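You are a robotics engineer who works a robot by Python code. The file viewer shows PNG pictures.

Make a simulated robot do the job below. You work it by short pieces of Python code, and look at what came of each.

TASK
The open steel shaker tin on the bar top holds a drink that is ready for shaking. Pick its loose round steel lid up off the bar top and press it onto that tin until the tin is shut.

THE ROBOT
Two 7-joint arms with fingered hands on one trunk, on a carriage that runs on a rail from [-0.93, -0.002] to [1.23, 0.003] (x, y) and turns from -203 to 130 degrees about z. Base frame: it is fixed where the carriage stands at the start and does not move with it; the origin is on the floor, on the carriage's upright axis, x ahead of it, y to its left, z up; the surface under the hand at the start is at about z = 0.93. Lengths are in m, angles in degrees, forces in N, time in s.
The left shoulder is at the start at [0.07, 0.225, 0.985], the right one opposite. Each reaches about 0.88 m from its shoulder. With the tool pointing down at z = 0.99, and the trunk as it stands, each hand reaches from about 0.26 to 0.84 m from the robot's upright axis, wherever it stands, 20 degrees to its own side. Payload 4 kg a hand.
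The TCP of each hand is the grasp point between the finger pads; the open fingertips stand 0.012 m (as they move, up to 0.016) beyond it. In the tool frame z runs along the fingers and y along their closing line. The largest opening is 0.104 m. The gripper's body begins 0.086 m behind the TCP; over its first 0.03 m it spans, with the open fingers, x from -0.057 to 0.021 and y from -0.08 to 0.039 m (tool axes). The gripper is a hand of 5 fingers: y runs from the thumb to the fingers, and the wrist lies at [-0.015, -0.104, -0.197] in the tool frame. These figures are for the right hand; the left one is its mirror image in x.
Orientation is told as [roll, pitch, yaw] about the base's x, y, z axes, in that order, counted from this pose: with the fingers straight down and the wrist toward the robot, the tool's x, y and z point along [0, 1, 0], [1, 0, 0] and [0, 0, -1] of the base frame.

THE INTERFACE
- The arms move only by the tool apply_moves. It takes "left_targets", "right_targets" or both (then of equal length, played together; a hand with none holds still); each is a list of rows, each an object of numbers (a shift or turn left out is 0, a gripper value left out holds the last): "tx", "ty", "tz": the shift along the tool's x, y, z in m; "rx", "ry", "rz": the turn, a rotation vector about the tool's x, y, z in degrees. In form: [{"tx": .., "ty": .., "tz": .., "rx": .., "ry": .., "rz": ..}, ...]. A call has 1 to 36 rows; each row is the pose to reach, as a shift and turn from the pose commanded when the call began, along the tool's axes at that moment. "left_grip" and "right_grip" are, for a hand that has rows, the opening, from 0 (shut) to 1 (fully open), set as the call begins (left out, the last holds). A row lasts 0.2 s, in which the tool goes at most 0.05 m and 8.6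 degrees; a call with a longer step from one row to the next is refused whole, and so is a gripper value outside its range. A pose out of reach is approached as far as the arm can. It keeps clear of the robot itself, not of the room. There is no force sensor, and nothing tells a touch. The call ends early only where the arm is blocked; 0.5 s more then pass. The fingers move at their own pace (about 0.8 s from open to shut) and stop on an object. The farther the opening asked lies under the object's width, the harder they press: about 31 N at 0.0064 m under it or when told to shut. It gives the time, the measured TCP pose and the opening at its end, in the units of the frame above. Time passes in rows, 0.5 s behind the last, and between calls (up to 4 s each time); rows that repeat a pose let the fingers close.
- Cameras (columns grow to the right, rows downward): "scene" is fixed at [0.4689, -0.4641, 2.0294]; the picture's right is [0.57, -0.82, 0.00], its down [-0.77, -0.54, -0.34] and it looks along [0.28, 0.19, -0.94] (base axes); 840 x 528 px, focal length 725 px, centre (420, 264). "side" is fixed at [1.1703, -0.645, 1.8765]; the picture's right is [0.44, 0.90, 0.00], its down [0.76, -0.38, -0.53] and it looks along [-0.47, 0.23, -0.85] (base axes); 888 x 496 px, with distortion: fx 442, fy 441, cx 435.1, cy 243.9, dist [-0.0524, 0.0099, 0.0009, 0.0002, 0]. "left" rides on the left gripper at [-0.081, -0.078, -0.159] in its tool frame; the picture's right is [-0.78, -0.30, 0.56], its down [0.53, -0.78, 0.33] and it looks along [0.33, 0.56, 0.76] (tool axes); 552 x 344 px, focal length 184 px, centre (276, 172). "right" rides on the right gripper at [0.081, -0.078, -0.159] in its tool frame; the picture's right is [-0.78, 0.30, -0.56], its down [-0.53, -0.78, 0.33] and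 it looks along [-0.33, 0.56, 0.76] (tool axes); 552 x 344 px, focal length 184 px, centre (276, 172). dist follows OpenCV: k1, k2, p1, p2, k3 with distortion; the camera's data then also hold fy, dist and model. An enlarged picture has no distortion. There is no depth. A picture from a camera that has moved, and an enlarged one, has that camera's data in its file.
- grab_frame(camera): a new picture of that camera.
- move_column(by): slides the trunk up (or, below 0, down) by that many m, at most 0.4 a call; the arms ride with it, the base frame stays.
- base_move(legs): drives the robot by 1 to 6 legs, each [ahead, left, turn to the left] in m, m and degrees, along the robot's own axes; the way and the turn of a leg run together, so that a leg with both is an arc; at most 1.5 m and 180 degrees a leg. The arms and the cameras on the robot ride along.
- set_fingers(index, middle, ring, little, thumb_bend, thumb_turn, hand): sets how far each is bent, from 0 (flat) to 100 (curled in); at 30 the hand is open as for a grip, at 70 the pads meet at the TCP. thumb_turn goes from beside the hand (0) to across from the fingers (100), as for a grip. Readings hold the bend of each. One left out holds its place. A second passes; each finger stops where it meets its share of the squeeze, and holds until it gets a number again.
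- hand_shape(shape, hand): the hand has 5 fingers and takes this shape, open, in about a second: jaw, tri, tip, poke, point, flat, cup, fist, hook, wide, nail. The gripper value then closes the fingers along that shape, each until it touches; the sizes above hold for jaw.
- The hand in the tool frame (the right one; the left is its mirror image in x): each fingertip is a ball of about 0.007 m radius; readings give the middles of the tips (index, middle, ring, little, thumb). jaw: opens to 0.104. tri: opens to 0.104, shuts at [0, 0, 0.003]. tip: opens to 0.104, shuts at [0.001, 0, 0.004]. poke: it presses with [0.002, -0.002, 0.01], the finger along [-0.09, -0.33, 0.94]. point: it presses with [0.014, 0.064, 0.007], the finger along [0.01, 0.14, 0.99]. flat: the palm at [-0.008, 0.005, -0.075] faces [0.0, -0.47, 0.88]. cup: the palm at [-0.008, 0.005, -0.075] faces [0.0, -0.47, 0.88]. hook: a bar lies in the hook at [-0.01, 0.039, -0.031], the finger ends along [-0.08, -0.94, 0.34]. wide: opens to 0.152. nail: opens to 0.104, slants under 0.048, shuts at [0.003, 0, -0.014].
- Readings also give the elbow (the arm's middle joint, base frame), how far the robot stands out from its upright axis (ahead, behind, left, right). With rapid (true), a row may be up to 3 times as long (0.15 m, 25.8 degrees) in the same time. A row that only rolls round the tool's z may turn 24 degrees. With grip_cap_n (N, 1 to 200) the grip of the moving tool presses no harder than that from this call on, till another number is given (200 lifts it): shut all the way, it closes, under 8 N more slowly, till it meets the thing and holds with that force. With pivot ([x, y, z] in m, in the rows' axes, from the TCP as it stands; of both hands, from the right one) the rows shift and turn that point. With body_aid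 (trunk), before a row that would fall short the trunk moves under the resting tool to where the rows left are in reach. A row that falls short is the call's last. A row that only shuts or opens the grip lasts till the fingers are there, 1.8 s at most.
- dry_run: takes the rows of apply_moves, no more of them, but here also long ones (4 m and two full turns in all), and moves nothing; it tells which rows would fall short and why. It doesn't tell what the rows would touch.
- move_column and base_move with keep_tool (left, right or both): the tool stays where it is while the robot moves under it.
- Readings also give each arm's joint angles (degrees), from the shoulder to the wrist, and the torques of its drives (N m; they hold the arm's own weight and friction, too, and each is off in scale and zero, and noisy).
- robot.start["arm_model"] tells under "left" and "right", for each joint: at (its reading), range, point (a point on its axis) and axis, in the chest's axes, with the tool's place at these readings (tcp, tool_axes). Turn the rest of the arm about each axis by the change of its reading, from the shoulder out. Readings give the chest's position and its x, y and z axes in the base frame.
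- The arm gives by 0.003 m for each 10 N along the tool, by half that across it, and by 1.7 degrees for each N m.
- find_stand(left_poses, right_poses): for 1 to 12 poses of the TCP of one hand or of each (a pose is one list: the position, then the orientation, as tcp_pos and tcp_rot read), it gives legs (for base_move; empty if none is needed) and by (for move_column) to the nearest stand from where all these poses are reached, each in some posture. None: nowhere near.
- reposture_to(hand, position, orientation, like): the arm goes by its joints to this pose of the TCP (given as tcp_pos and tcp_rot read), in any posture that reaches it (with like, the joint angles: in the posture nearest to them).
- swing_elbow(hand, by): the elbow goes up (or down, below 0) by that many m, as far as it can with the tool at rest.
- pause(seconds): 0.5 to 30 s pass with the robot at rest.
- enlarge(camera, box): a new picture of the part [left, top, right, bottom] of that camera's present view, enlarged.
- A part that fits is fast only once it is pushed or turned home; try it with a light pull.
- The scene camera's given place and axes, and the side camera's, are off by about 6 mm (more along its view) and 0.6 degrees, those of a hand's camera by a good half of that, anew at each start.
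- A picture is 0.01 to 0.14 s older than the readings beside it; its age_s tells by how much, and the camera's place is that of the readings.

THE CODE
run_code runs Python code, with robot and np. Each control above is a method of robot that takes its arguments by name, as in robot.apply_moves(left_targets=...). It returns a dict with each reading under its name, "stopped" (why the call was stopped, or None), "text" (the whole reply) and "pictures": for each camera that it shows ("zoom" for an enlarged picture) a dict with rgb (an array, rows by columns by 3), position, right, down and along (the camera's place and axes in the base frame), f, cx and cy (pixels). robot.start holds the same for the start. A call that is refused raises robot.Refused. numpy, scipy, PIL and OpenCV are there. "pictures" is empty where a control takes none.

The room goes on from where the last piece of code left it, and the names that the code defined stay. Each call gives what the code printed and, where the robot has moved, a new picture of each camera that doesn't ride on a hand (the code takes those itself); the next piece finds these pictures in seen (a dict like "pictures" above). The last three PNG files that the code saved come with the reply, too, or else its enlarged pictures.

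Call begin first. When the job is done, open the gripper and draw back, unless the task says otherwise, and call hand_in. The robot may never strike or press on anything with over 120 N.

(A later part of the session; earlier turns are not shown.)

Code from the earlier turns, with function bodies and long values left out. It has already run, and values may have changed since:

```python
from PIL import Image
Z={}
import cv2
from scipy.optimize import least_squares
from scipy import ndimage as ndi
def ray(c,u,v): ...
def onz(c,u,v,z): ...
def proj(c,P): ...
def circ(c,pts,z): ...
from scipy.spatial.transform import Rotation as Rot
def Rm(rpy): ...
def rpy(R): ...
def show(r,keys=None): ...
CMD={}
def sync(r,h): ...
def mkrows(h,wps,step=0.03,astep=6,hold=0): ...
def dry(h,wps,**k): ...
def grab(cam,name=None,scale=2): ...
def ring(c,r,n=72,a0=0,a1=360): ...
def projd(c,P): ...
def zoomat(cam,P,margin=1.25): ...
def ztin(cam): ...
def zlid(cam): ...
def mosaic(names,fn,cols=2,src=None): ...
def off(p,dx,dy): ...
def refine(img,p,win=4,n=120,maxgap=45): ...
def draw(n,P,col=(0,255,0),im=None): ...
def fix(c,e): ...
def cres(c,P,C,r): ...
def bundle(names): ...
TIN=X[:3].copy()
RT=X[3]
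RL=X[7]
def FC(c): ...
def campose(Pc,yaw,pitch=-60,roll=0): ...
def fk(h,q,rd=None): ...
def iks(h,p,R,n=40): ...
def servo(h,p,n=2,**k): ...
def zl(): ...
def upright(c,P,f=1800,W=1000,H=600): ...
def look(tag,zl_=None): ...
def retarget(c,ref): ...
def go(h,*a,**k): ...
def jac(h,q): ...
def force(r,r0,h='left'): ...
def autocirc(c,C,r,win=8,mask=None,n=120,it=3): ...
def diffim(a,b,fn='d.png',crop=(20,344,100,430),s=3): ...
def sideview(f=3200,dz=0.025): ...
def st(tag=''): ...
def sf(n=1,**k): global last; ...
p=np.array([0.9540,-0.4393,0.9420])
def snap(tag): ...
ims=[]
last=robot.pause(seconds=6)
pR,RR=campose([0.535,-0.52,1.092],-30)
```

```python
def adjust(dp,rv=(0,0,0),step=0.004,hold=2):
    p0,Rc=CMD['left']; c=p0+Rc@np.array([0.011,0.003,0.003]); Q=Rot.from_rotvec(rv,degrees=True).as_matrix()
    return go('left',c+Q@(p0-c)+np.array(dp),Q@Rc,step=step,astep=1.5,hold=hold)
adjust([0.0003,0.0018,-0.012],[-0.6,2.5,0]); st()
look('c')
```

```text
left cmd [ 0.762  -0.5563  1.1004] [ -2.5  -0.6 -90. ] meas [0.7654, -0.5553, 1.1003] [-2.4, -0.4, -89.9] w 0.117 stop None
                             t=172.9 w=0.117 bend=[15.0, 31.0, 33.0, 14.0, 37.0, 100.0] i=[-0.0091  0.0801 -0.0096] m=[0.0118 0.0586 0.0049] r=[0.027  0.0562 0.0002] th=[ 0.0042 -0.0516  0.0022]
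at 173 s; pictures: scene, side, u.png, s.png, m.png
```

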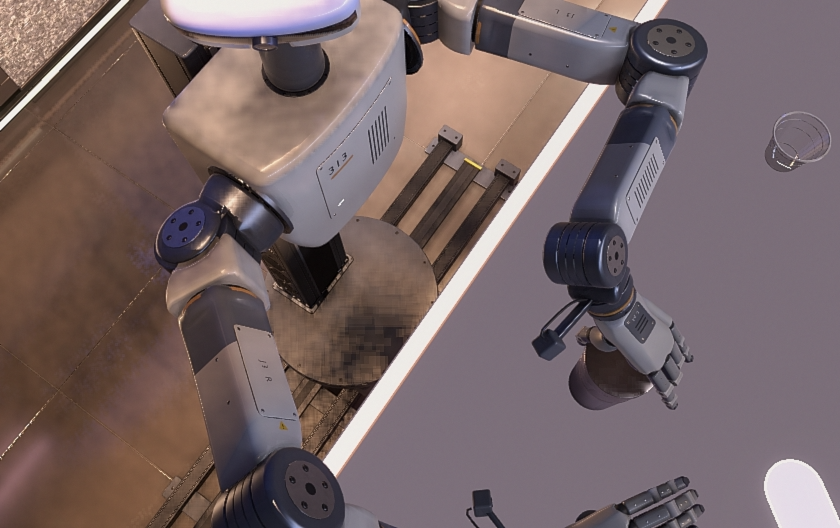

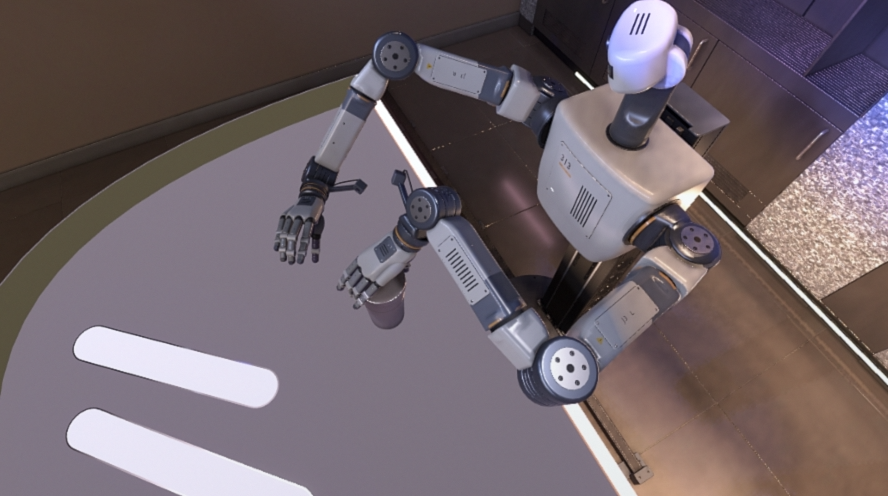

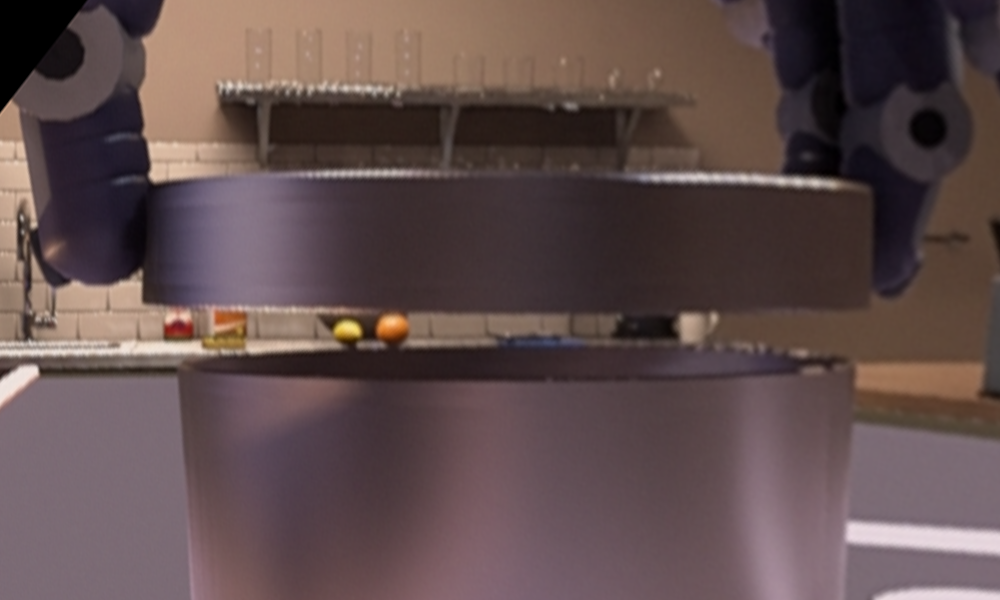

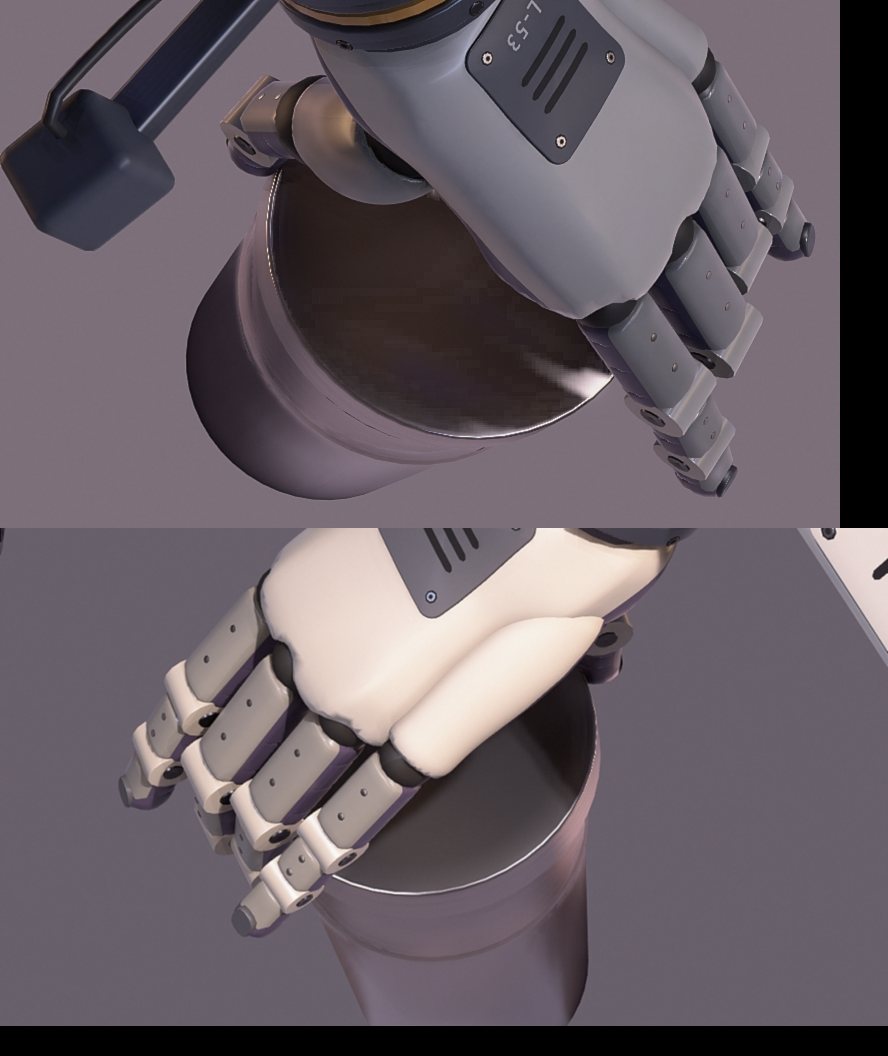

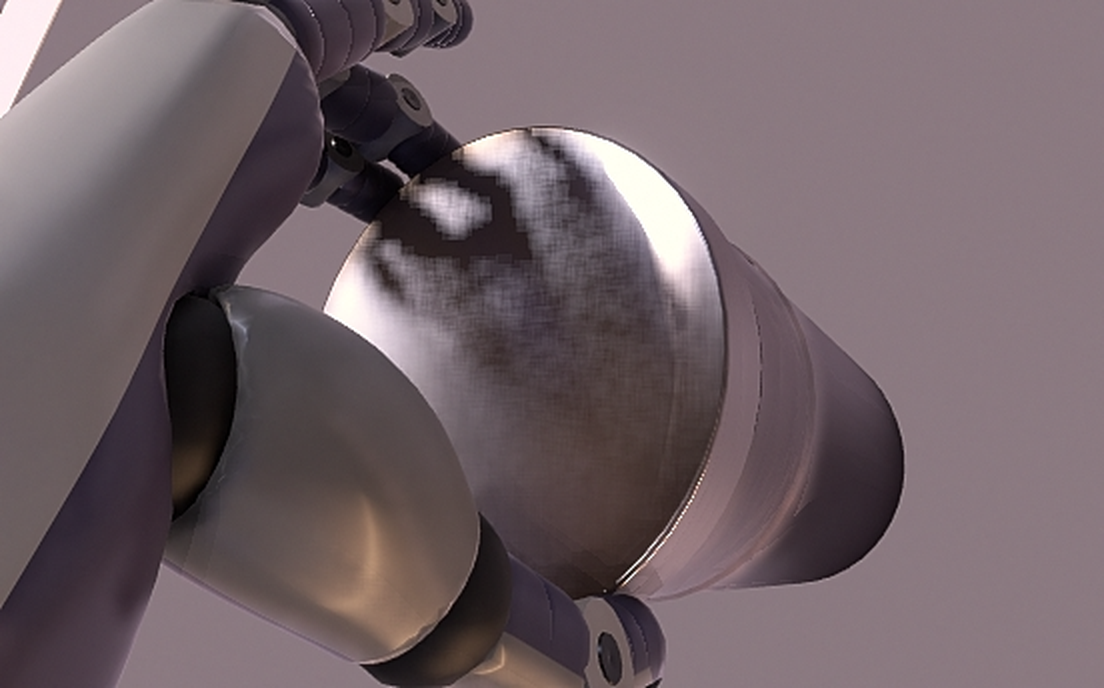

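```python
def lidfit(tag,z,g=None,win=8):
    ims=[];Cs=[]
    for cam,mask in [('scene',lambda a:110<a<255),('side',lambda a:a<70 or a>320)]:
        c=Z[tag+cam]; c2=FC(c); C=np.r_[TIN[:2] if g is None else g,z]
        gi=ndi.gaussian_filter(c['rgb'].astype(float).mean(2),0.9)
        w=win
        for it in range(3):
            Ep=proj(c2,ring(C,RL,180)); N=proj(c2,ring(C,RL+0.001,180))-Ep; N/=np.linalg.norm(N,axis=1)[:,None]; s=np.arange(-w,w+.01,.25); out=[]
            for i,(e,nn) in enumerate(zip(Ep,N)):
                if not mask(i*2): continue
                Q=e+s[:,None]*nn; f=lambda d:ndi.map_coordinates(gi,[(Q+d*nn)[:,1],(Q+d*nn)[:,0]],order=1)
                sc_=f(0)-0.5*(f(-2.5)+f(2.5)); j=sc_.argmax()
                if sc_[j]>4: out.append(Q[j])
            out=np.array(out)
            rr=least_squares(lambda x:cres(c2,out,np.r_[x,z],RL-0.0002),C[:2],loss='cauchy',f_scale=0.0003,x_scale=0.001); C[:2]=rr.x; w=max(4,w/2)
        print(cam,'lid-tin mm',((C-TIN)*1000).round(1),len(out),np.median(np.abs(rr.fun)).round(5)); Cs.append(C.copy())
        ims.append(draw(tag+cam,out))
    mosaic(ims,'s.png',cols=1); return Cs
Cs=lidfit('c',1.1066,g=TIN[:2]+[0.002,0.001],win=14)
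# check the tin's rim with the same cameras on the earlier empty view
for cam,mask in [('scene',lambda a:110<a<255),('side',lambda a:a<70 or a>320)]:
    C,o,e=autocirc(Z['a'+cam],TIN,RT,win=6,mask=mask); print(cam,((C-TIN)*1000).round(1))
```

```text
scene lid-tin mm [-0.7  1.7 25. ] 72 0.00019
side lid-tin mm [ 2.4  1.1 25. ] 54 0.00014
scene [ 0.  -0.4  0. ]
side [-0.2  0.5  0. ]
at 173 s; pictures: s.png
```

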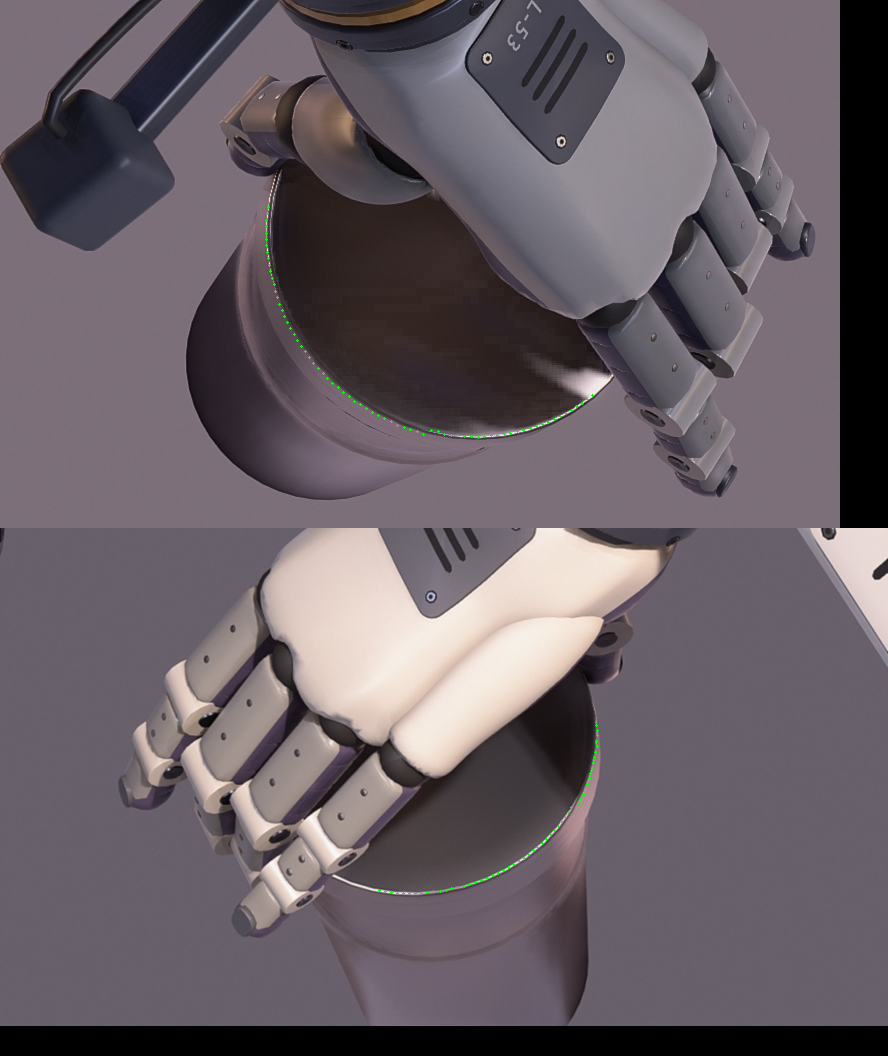

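```python
r=adjust([-0.0007,-0.0012,-0.0055],[-0.2,0,0]); st(); rA=r
look('d')
Cs=lidfit('d',1.1003,win=8)
```

```text
left cmd [ 0.7613 -0.5575  1.0949] [ -2.5  -0.8 -90. ] meas [0.7626, -0.5576, 1.0944] [-2.1, -0.9, -90.0] w 0.117 stop None
                             t=173.8 w=0.117 bend=[15.0, 31.0, 33.0, 14.0, 37.0, 100.0] i=[-0.0091  0.0801 -0.0096] m=[0.0118 0.0586 0.0049] r=[0.027  0.0562 0.0002] th=[ 0.0042 -0.0516  0.0022]
scene lid-tin mm [-2.4  0.1 18.7] 72 0.00022
side lid-tin mm [ 0.6  0.4 18.7] 54 0.00032
at 174 s; pictures: scene, side, u.png, m.png, s.png
```

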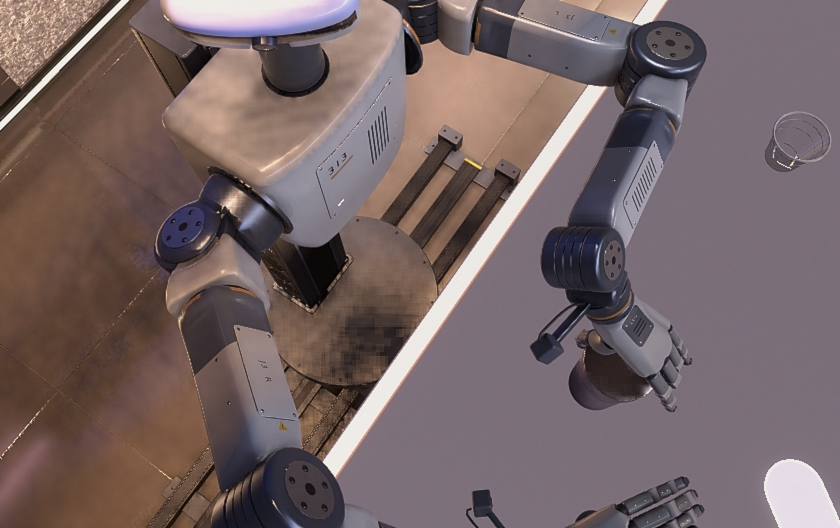

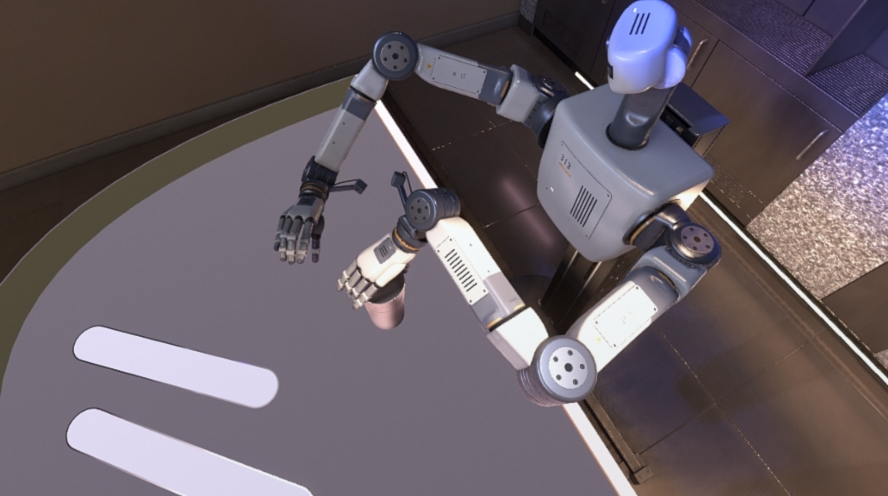

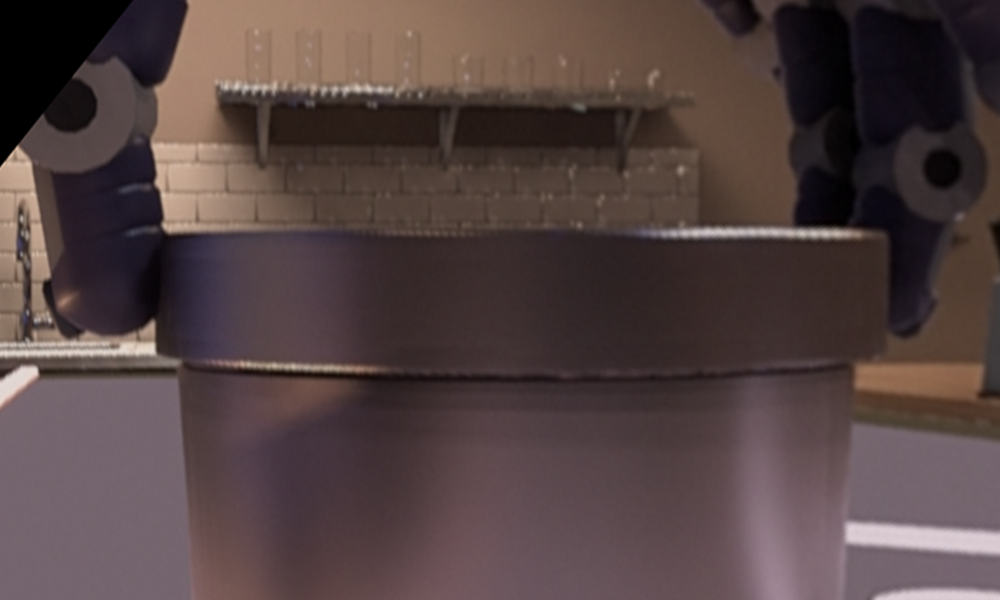

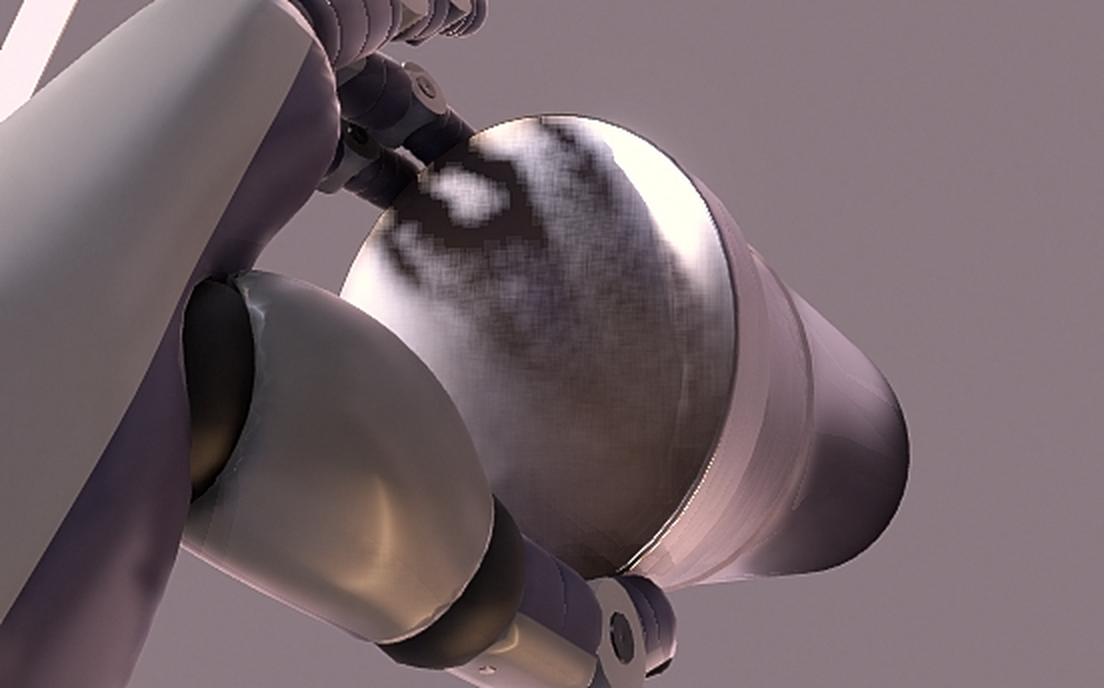

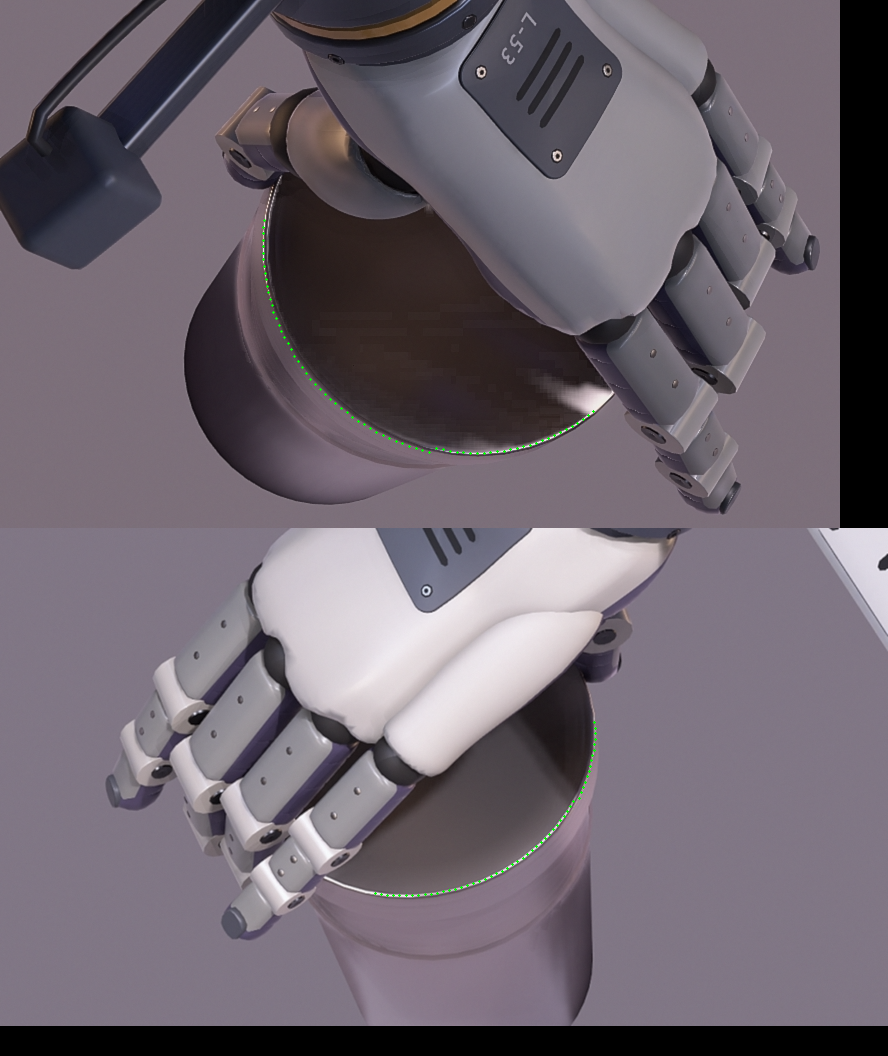

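```python
def rview(tag):
    P=np.vstack([ring(TIN-[0,0,0.04],0.05),ring(TIN+[0,0,0.025],0.062)])
    z=zoomat('right',P,1.1); v=upright(FC(z),TIN+[0,0,0.005]); Z[tag]=v
    im=v['rgb'][150:600,50:980].copy(); cv2.putText(im,tag,(400,30),0,0.8,(255,255,0),2); return im
ims=[]
r=adjust([0.0005,0.0004,0.0],hold=1); rA=r; ims.append(rview('e0'))
for i in range(3):
    r=adjust([0,0,-0.002],step=0.001,hold=1); F=force(r,rA); print('   F',F); ims.append(rview('e%d'%(i+1)))
    if F[2]>4: break
st(); mosaic(ims,'m.png')
```

```text
left cmd [ 0.7618 -0.5571  1.0949] [ -2.5  -0.8 -90. ] meas [0.7657, -0.556, 1.0945] [-2.1, -0.9, -90.0] w 0.117 stop None
left cmd [ 0.7618 -0.5571  1.0929] [ -2.5  -0.8 -90. ] meas [0.7637, -0.5572, 1.0917] [-2.1, -0.9, -90.0] w 0.117 stop None
   F [ 1.43  0.6   0.17  0.01  0.18 -0.08]
left cmd [ 0.7618 -0.5571  1.0909] [ -2.5  -0.8 -90. ] meas [0.7626, -0.557, 1.0911] [-2.1, -0.9, -90.0] w 0.117 stop None
   F [-0.06 -0.3  -0.31  0.05 -0.01  0.  ]
left cmd [ 0.7618 -0.5571  1.0889] [ -2.5  -0.8 -90. ] meas [0.7623, -0.558, 1.0892] [-2.1, -0.9, -90.0] w 0.117 stop None
   F [ 0.18 -0.19 -0.53 -0.01  0.04 -0.  ]
                             t=176.5 w=0.117 bend=[15.0, 31.0, 33.0, 14.0, 37.0, 100.0] i=[-0.0091  0.0801 -0.0096] m=[0.0118 0.0586 0.0049] r=[0.027  0.0562 0.0002] th=[ 0.0042 -0.0516  0.0022]
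at 177 s; pictures: scene, side, m.png
```

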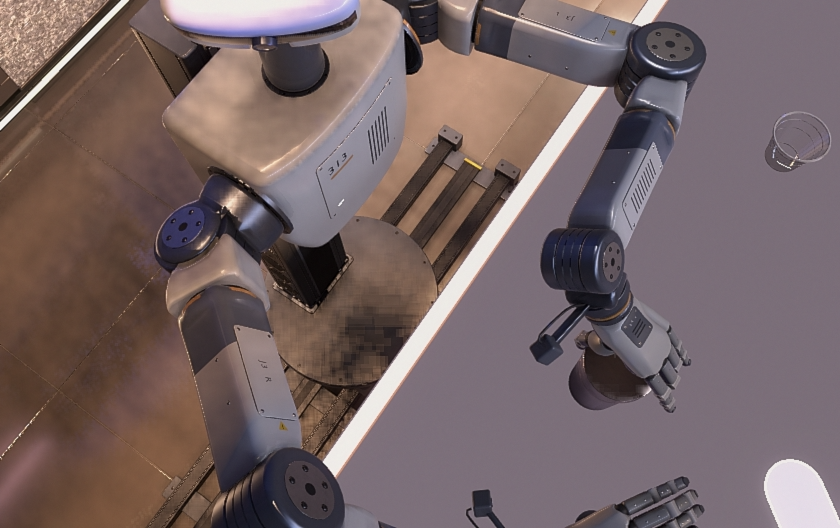

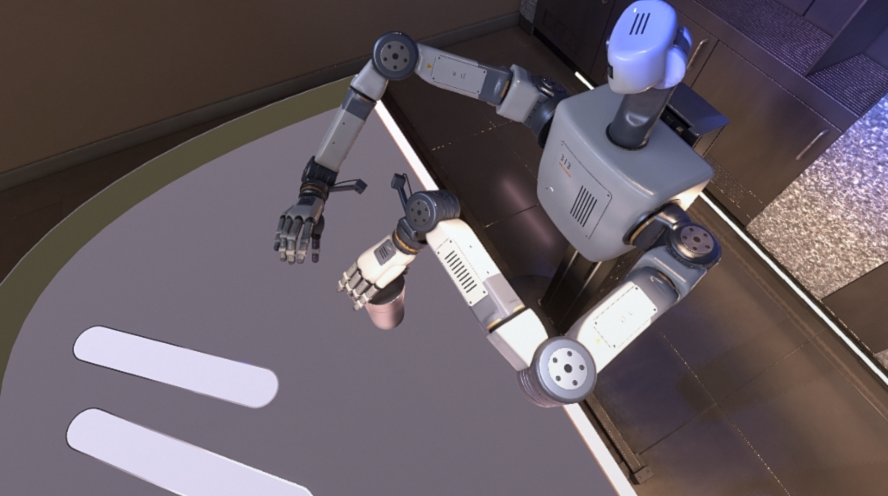

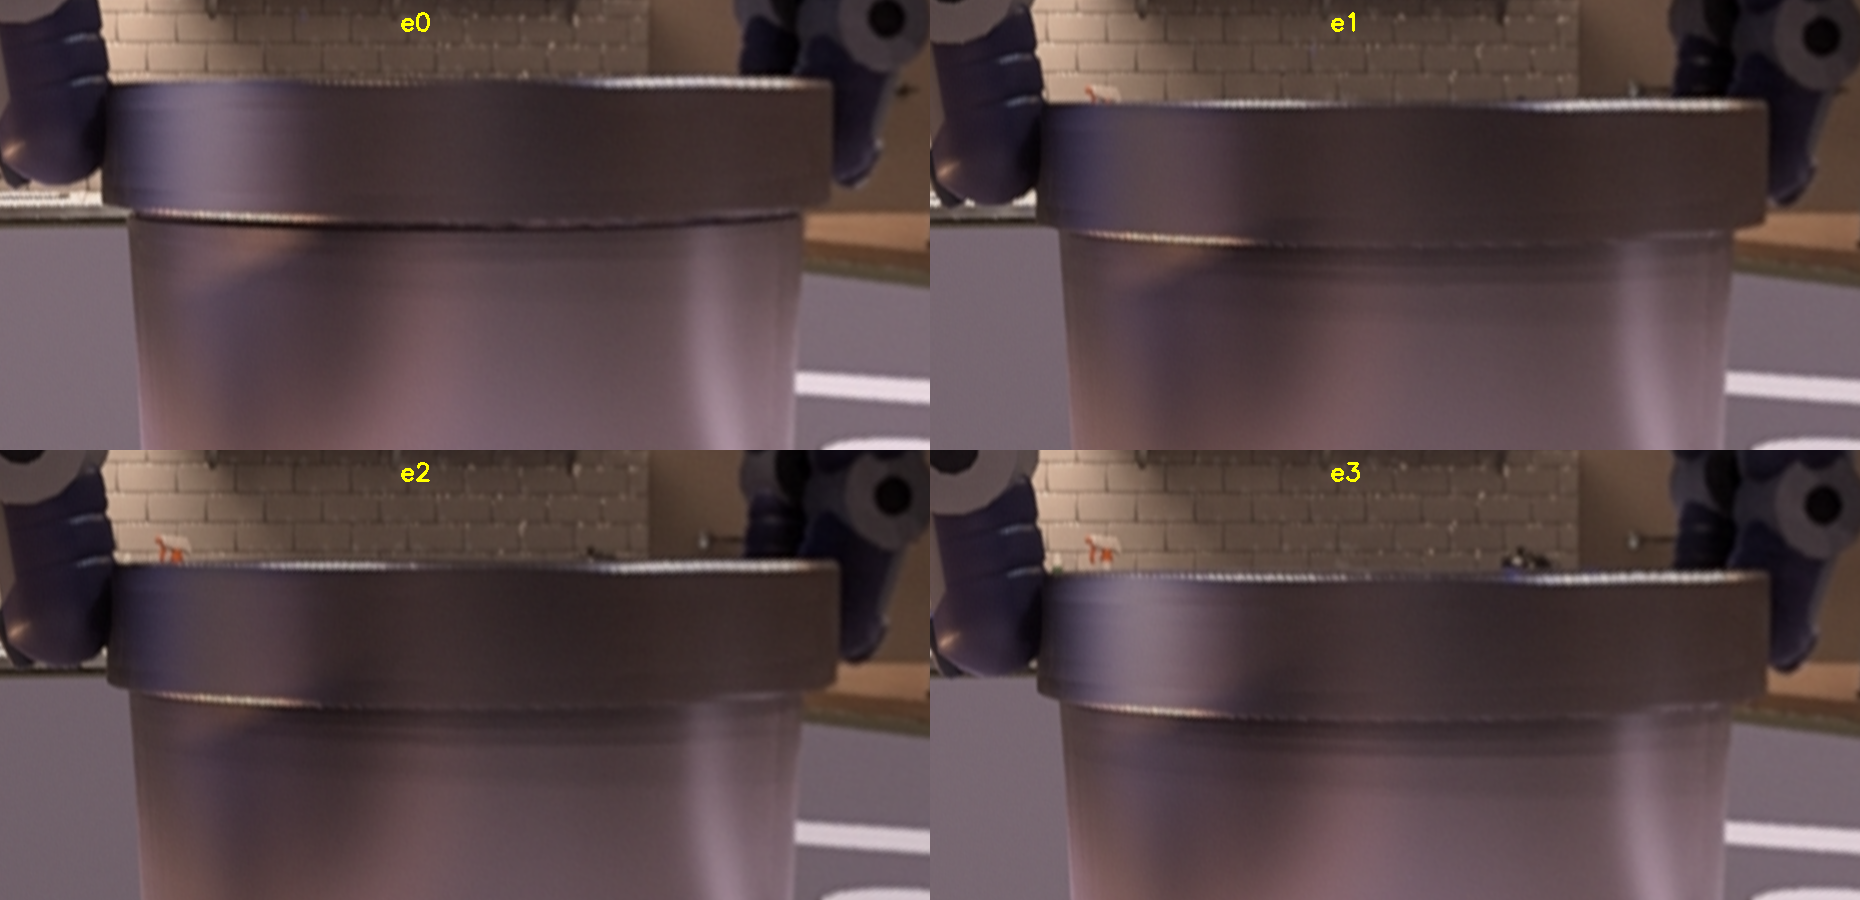

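```python
ims=[]
r=adjust([0.0003,0.0005,0.0],hold=1)
for i in range(6):
    r=adjust([0,0,-0.002],step=0.001,hold=1); F=force(r,rA); print('   F',F); ims.append(rview('f%d'%(i+1)))
    if F[2]>3: break
st(); mosaic(ims[-4:],'m.png')
```

```text
left cmd [ 0.7621 -0.5566  1.0889] [ -2.5  -0.8 -90. ] meas [0.7643, -0.558, 1.0871] [-2.1, -0.9, -90.0] w 0.117 stop None
left cmd [ 0.7621 -0.5566  1.0869] [ -2.5  -0.8 -90. ] meas [0.7637, -0.5568, 1.0865] [-2.1, -0.9, -90.0] w 0.117 stop None
   F [0.44 0.32 0.1  0.03 0.05 0.  ]
left cmd [ 0.7621 -0.5566  1.0849] [ -2.5  -0.8 -90. ] meas [0.7635, -0.5563, 1.0831] [-2.1, -0.9, -90.0] w 0.117 stop None
   F [ 0.03 -0.05  0.01  0.04 -0.    0.01]
left cmd [ 0.7621 -0.5566  1.0829] [ -2.5  -0.8 -90. ] meas [0.7636, -0.5569, 1.0825] [-2.1, -0.9, -90.0] w 0.117 stop None
   F [-0.1  -0.11 -0.21  0.03  0.01  0.04]
left cmd [ 0.7621 -0.5566  1.0809] [ -2.5  -0.8 -90. ] meas [0.7628, -0.5565, 1.0801] [-2.1, -0.9, -90.0] w 0.117 stop None
   F [ 0.8   0.18  0.51  0.1   0.06 -0.03]
left cmd [ 0.7621 -0.5566  1.0789] [ -2.5  -0.8 -90. ] meas [0.7632, -0.5571, 1.0788] [-2.1, -1.0, -90.0] w 0.117 stop None
   F [ 0.57  0.02  1.88 -0.04  0.11 -0.02]
left cmd [ 0.7621 -0.5566  1.0769] [ -2.5  -0.8 -90. ] meas [0.7632, -0.557, 1.0784] [-2.1, -1.0, -90.0] w 0.1169 stop None
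   F [ 0.53 -0.75  3.02 -0.01  0.09 -0.02]
                             t=181.4 w=0.1169 bend=[15.0, 31.0, 33.0, 14.0, 37.0, 100.0] i=[-0.0091  0.0801 -0.0096] m=[0.0127 0.0583 0.0034] r=[0.027  0.0562 0.0002] th=[ 0.0039 -0.0499  0.0015]
at 181 s; pictures: scene, side, m.png
```

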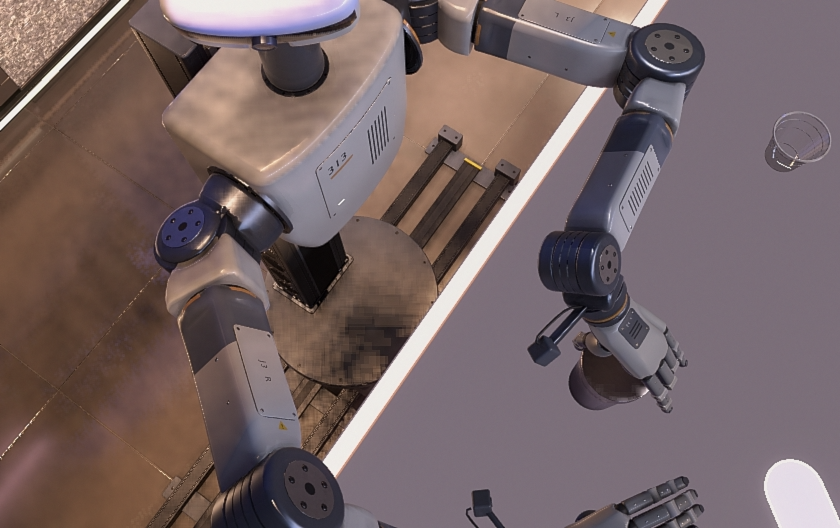

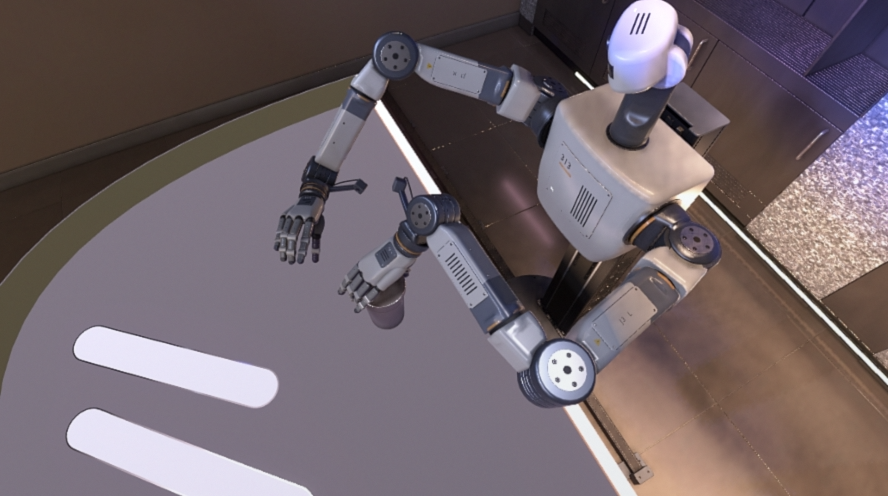

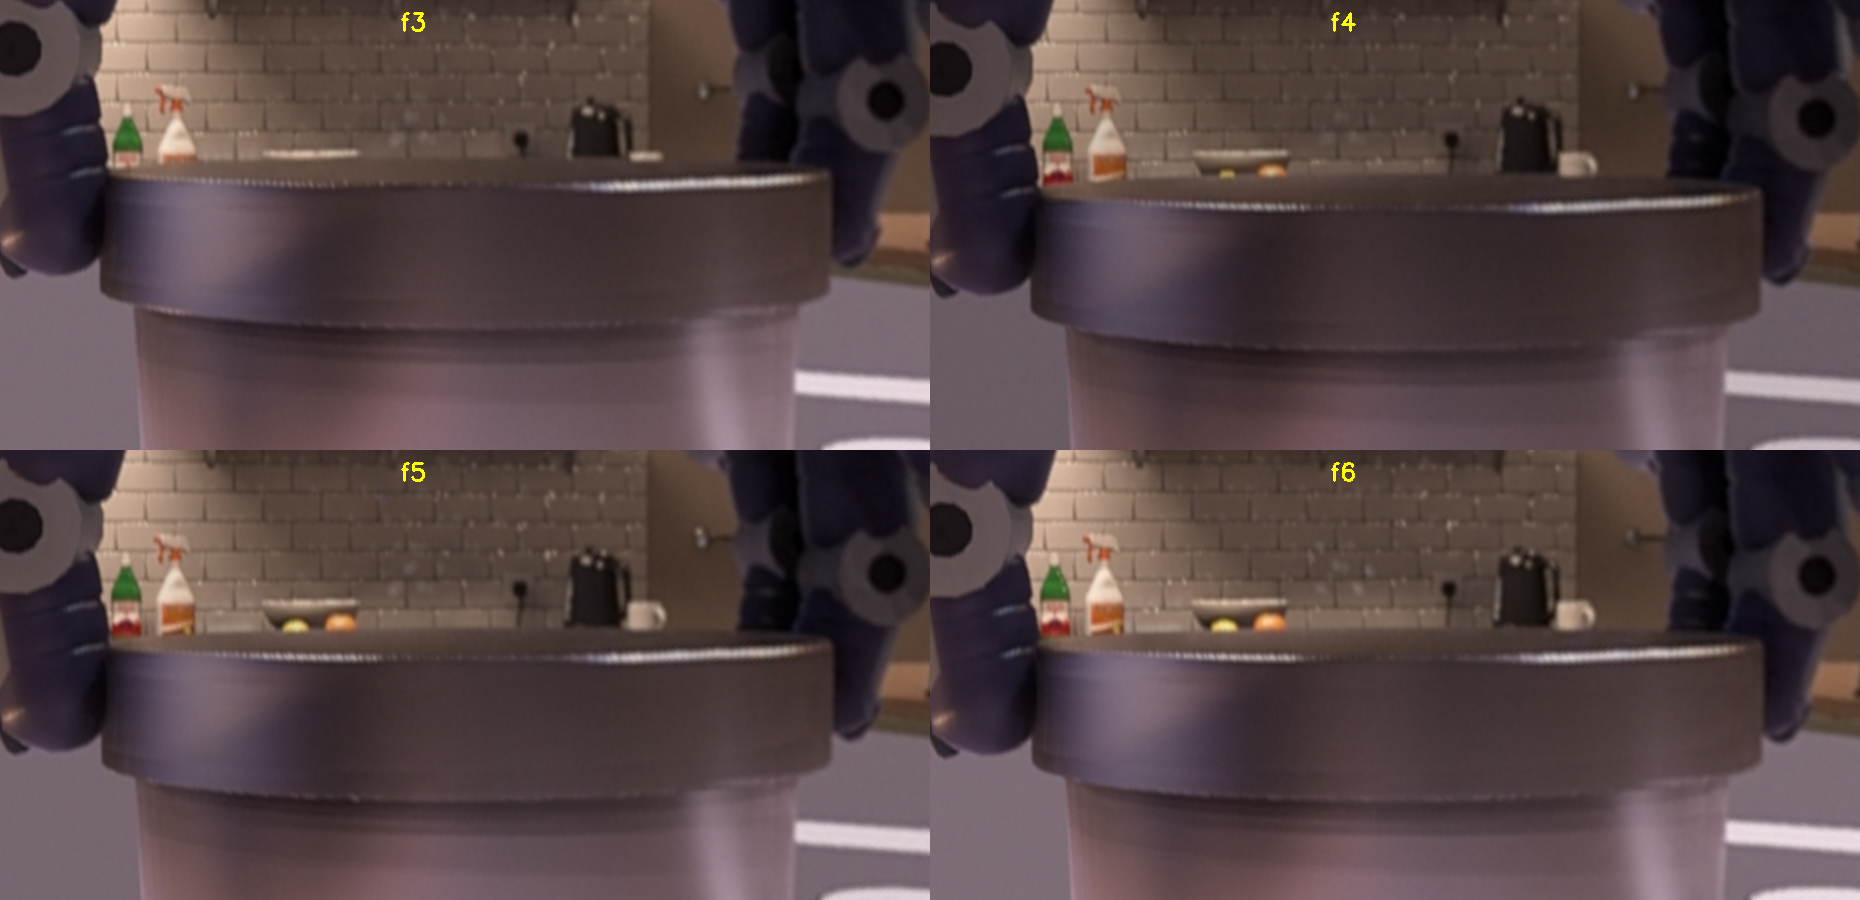

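```python
r=adjust([0,0,0.001],hold=1)
sf(0,middle=22,ring=24,thumb_bend=34)
ims=[rview('released')]
go('left',CMD['left'][0]+[0,0,0.045],None,step=0.01,hold=1)
last=robot.hand_shape(shape='jaw',hand='left')
PP=np.array([TIN[0]-0.002-0.0015,TIN[1]+0.002,1.125])
go('left',PP,[0,0,-90],hold=6,grip=0.0); st()
go('left',[PP[0],PP[1],1.106],None,step=0.008,hold=2); st()
ims.append(rview('over')); mosaic(ims,'m.png')
Z['p0']=zoomat('scene',ring(TIN,0.06),1.2); Image.fromarray(Z['p0']['rgb']).save('s.png')
```

```text
left cmd [ 0.7621 -0.5566  1.0779] [ -2.5  -0.8 -90. ] meas [0.7632, -0.557, 1.0784] [-2.1, -1.0, -90.0] w 0.1169 stop None
[22, 24, 34]                 t=183.1 w=0.121 bend=[15.0, 22.0, 24.0, 14.0, 33.0, 99.0] i=[-0.0091  0.0801 -0.0096] m=[0.0115 0.0732 0.001 ] r=[ 0.0289  0.0689 -0.0032] th=[ 0.0002 -0.0554  0.0025]
left cmd [ 0.7621 -0.5566  1.1229] [ -2.5  -0.8 -90. ] meas [0.7637, -0.5577, 1.1227] [-2.1, -0.9, -90.0] w 0.1208 stop None
left cmd [ 0.7701 -0.5591  1.125 ] [  0.   0. -90.] meas [0.7726, -0.558, 1.1254] [-0.2, -0.1, -89.9] w 0.0542 stop None
                             t=187.7 w=0.0542 bend=[52.0, 51.0, 52.0, 58.0, 46.0, 99.0] i=[-0.006   0.0305  0.0041] m=[0.0111 0.0308 0.0044] r=[ 0.0279  0.0305 -0.0003] th=[-0.0002 -0.0379  0.0037]
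left cmd [ 0.7701 -0.5591  1.106 ] [  0.   0. -90.] meas [0.7717, -0.5576, 1.1064] [-0.2, -0.1, -89.9] w 0.0003 stop None
                             t=189.7 w=0.0003 bend=[70.0, 71.0, 71.0, 71.0, 71.0, 100.0] i=[-0.0062  0.0029  0.0038] m=[0.0111 0.0023 0.0029] r=[0.0267 0.0041 0.0008] th=[ 0.0001 -0.0025  0.0006]
at 190 s; pictures: scene, side, m.png, s.png
```

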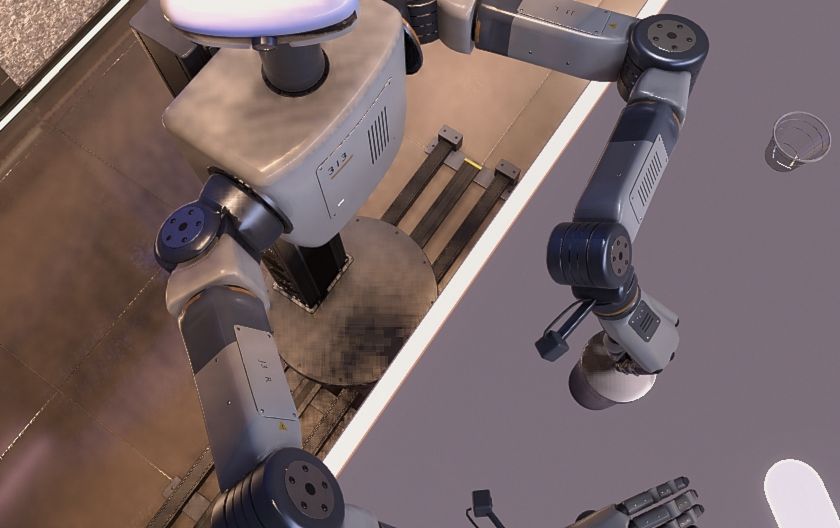

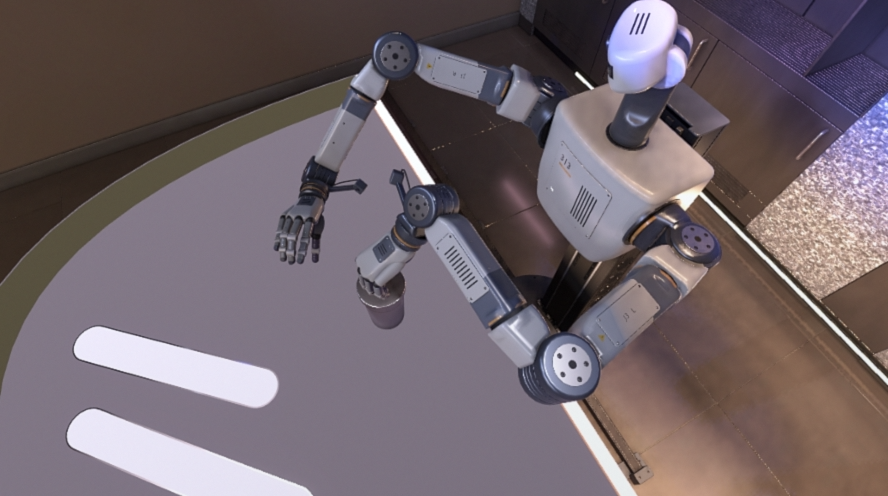

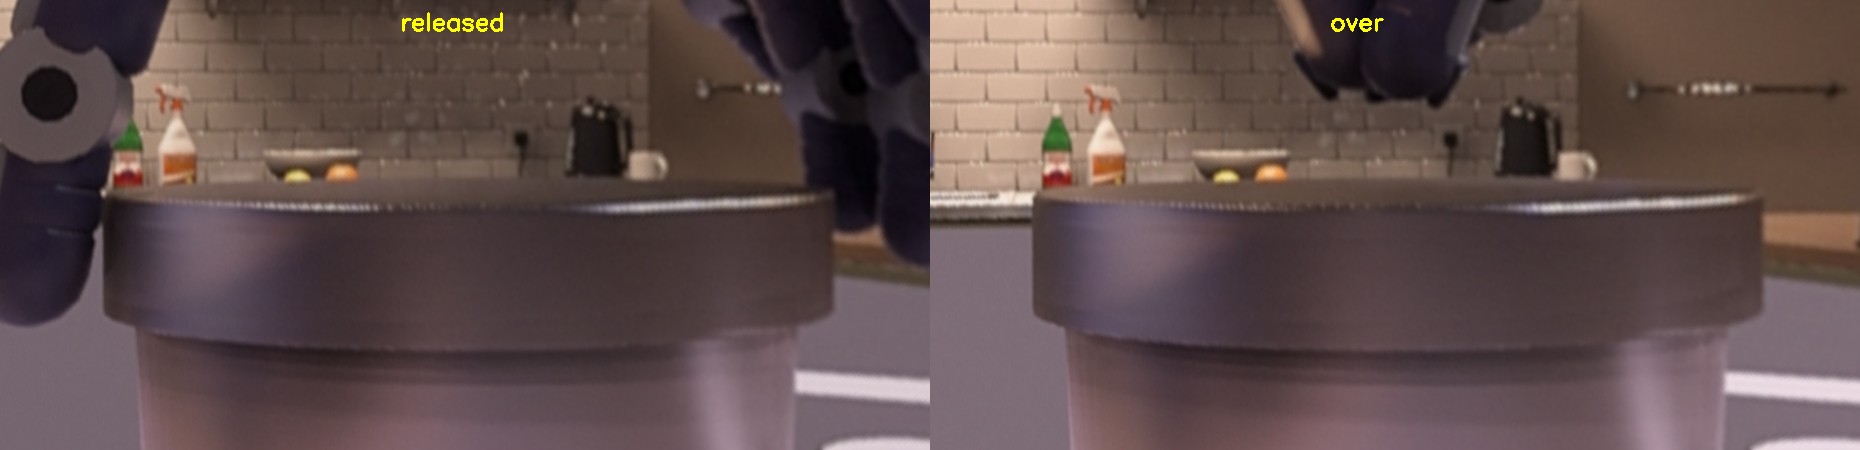

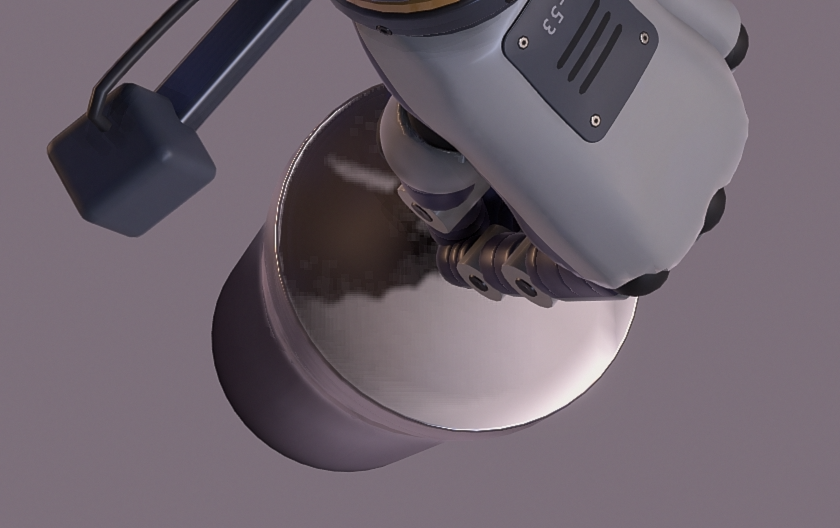

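```python
def lidtop(tag):
    g=cv2.cvtColor(Z[tag]['rgb'],cv2.COLOR_RGB2GRAY).astype(float)
    col=g[335:385,680:760].mean(1); j=col.argmax(); w=np.clip(col[j-3:j+4]-col[j-3:j+4].min(),0,None)
    col2=ndi.gaussian_filter1d(g[440:520,862:872].mean(1),1); 
    return round(335+j-3+(w*np.arange(7)).sum()/w.sum(),1)
r0=go('left',[PP[0],PP[1],1.099],None,step=0.003,hold=1)
ims=[rview('p99')]; print(lidtop('p99'))
for z in [1.094,1.091,1.088,1.085,1.082,1.079,1.076]:
    r=go('left',[PP[0],PP[1],z],None,step=0.0015,hold=1); F=force(r,r0)
    tag='p%d'%round((z-1)*1000); ims.append(rview(tag)); print('   F',F,'gave',round(r['left_tcp_pos'][2]-z,4),'lid px',lidtop(tag))
    if F[2]>33 or r['left_tcp_pos'][2]-z>0.013 or np.hypot(*F[:2])>8: break
st(); mosaic([ims[0],ims[len(ims)//2],ims[-2],ims[-1]],'m.png')
```

```text
left cmd [ 0.7701 -0.5591  1.099 ] [  0.   0. -90.] meas [0.7736, -0.559, 1.0996] [-0.2, -0.1, -89.9] w 0.0003 stop None
355.6
left cmd [ 0.7701 -0.5591  1.094 ] [  0.   0. -90.] meas [0.7709, -0.5594, 1.0946] [-0.1, -0.1, -90.0] w 0.0003 stop None
   F [-0.06 -1.13  3.21 -0.02  0.1  -0.03] gave 0.0006 lid px 356.3
left cmd [ 0.7701 -0.5591  1.091 ] [  0.   0. -90.] meas [0.7708, -0.5594, 1.0945] [-0.1, -0.3, -89.8] w 0.0003 stop None
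   F [-0.12 -1.51  7.95  0.08 -0.03 -0.03] gave 0.0035 lid px 351.5
left cmd [ 0.7701 -0.5591  1.088 ] [  0.   0. -90.] meas [0.7708, -0.5597, 1.0943] [-0.1, -0.4, -89.8] w 0.0003 stop None
   F [ 4.000e-02 -1.640e+00  1.143e+01  6.000e-02 -3.000e-02  1.000e-02] gave 0.0063 lid px 351.5
left cmd [ 0.7701 -0.5591  1.085 ] [  0.   0. -90.] meas [0.7707, -0.5597, 1.0942] [-0.3, -0.7, -89.9] w 0.0003 stop None
   F [ 0.23 -2.21 16.06  0.05  0.03 -0.  ] gave 0.0092 lid px 355.5
left cmd [ 0.7701 -0.5591  1.082 ] [  0.   0. -90.] meas [0.771, -0.5583, 1.0946] [-0.5, -0.9, -89.7] w 0.0003 stop None
   F [-0.26 -1.44 20.79 -0.06  0.04  0.07] gave 0.0126 lid px 355.2
left cmd [ 0.7701 -0.5591  1.079 ] [  0.   0. -90.] meas [0.771, -0.5585, 1.0944] [-0.6, -1.1, -89.8] w 0.0003 stop None
   F [-0.54 -2.3  25.67 -0.05  0.06  0.04] gave 0.0154 lid px 350.5
                             t=197.1 w=0.0003 bend=[70.0, 71.0, 71.0, 71.0, 75.0, 100.0] i=[-0.0069  0.003   0.0042] m=[0.0094 0.0031 0.0032] r=[0.0267 0.0041 0.0008] th=[ 0.0003  0.001  -0.0003]
at 197 s; pictures: scene, side, m.png
```

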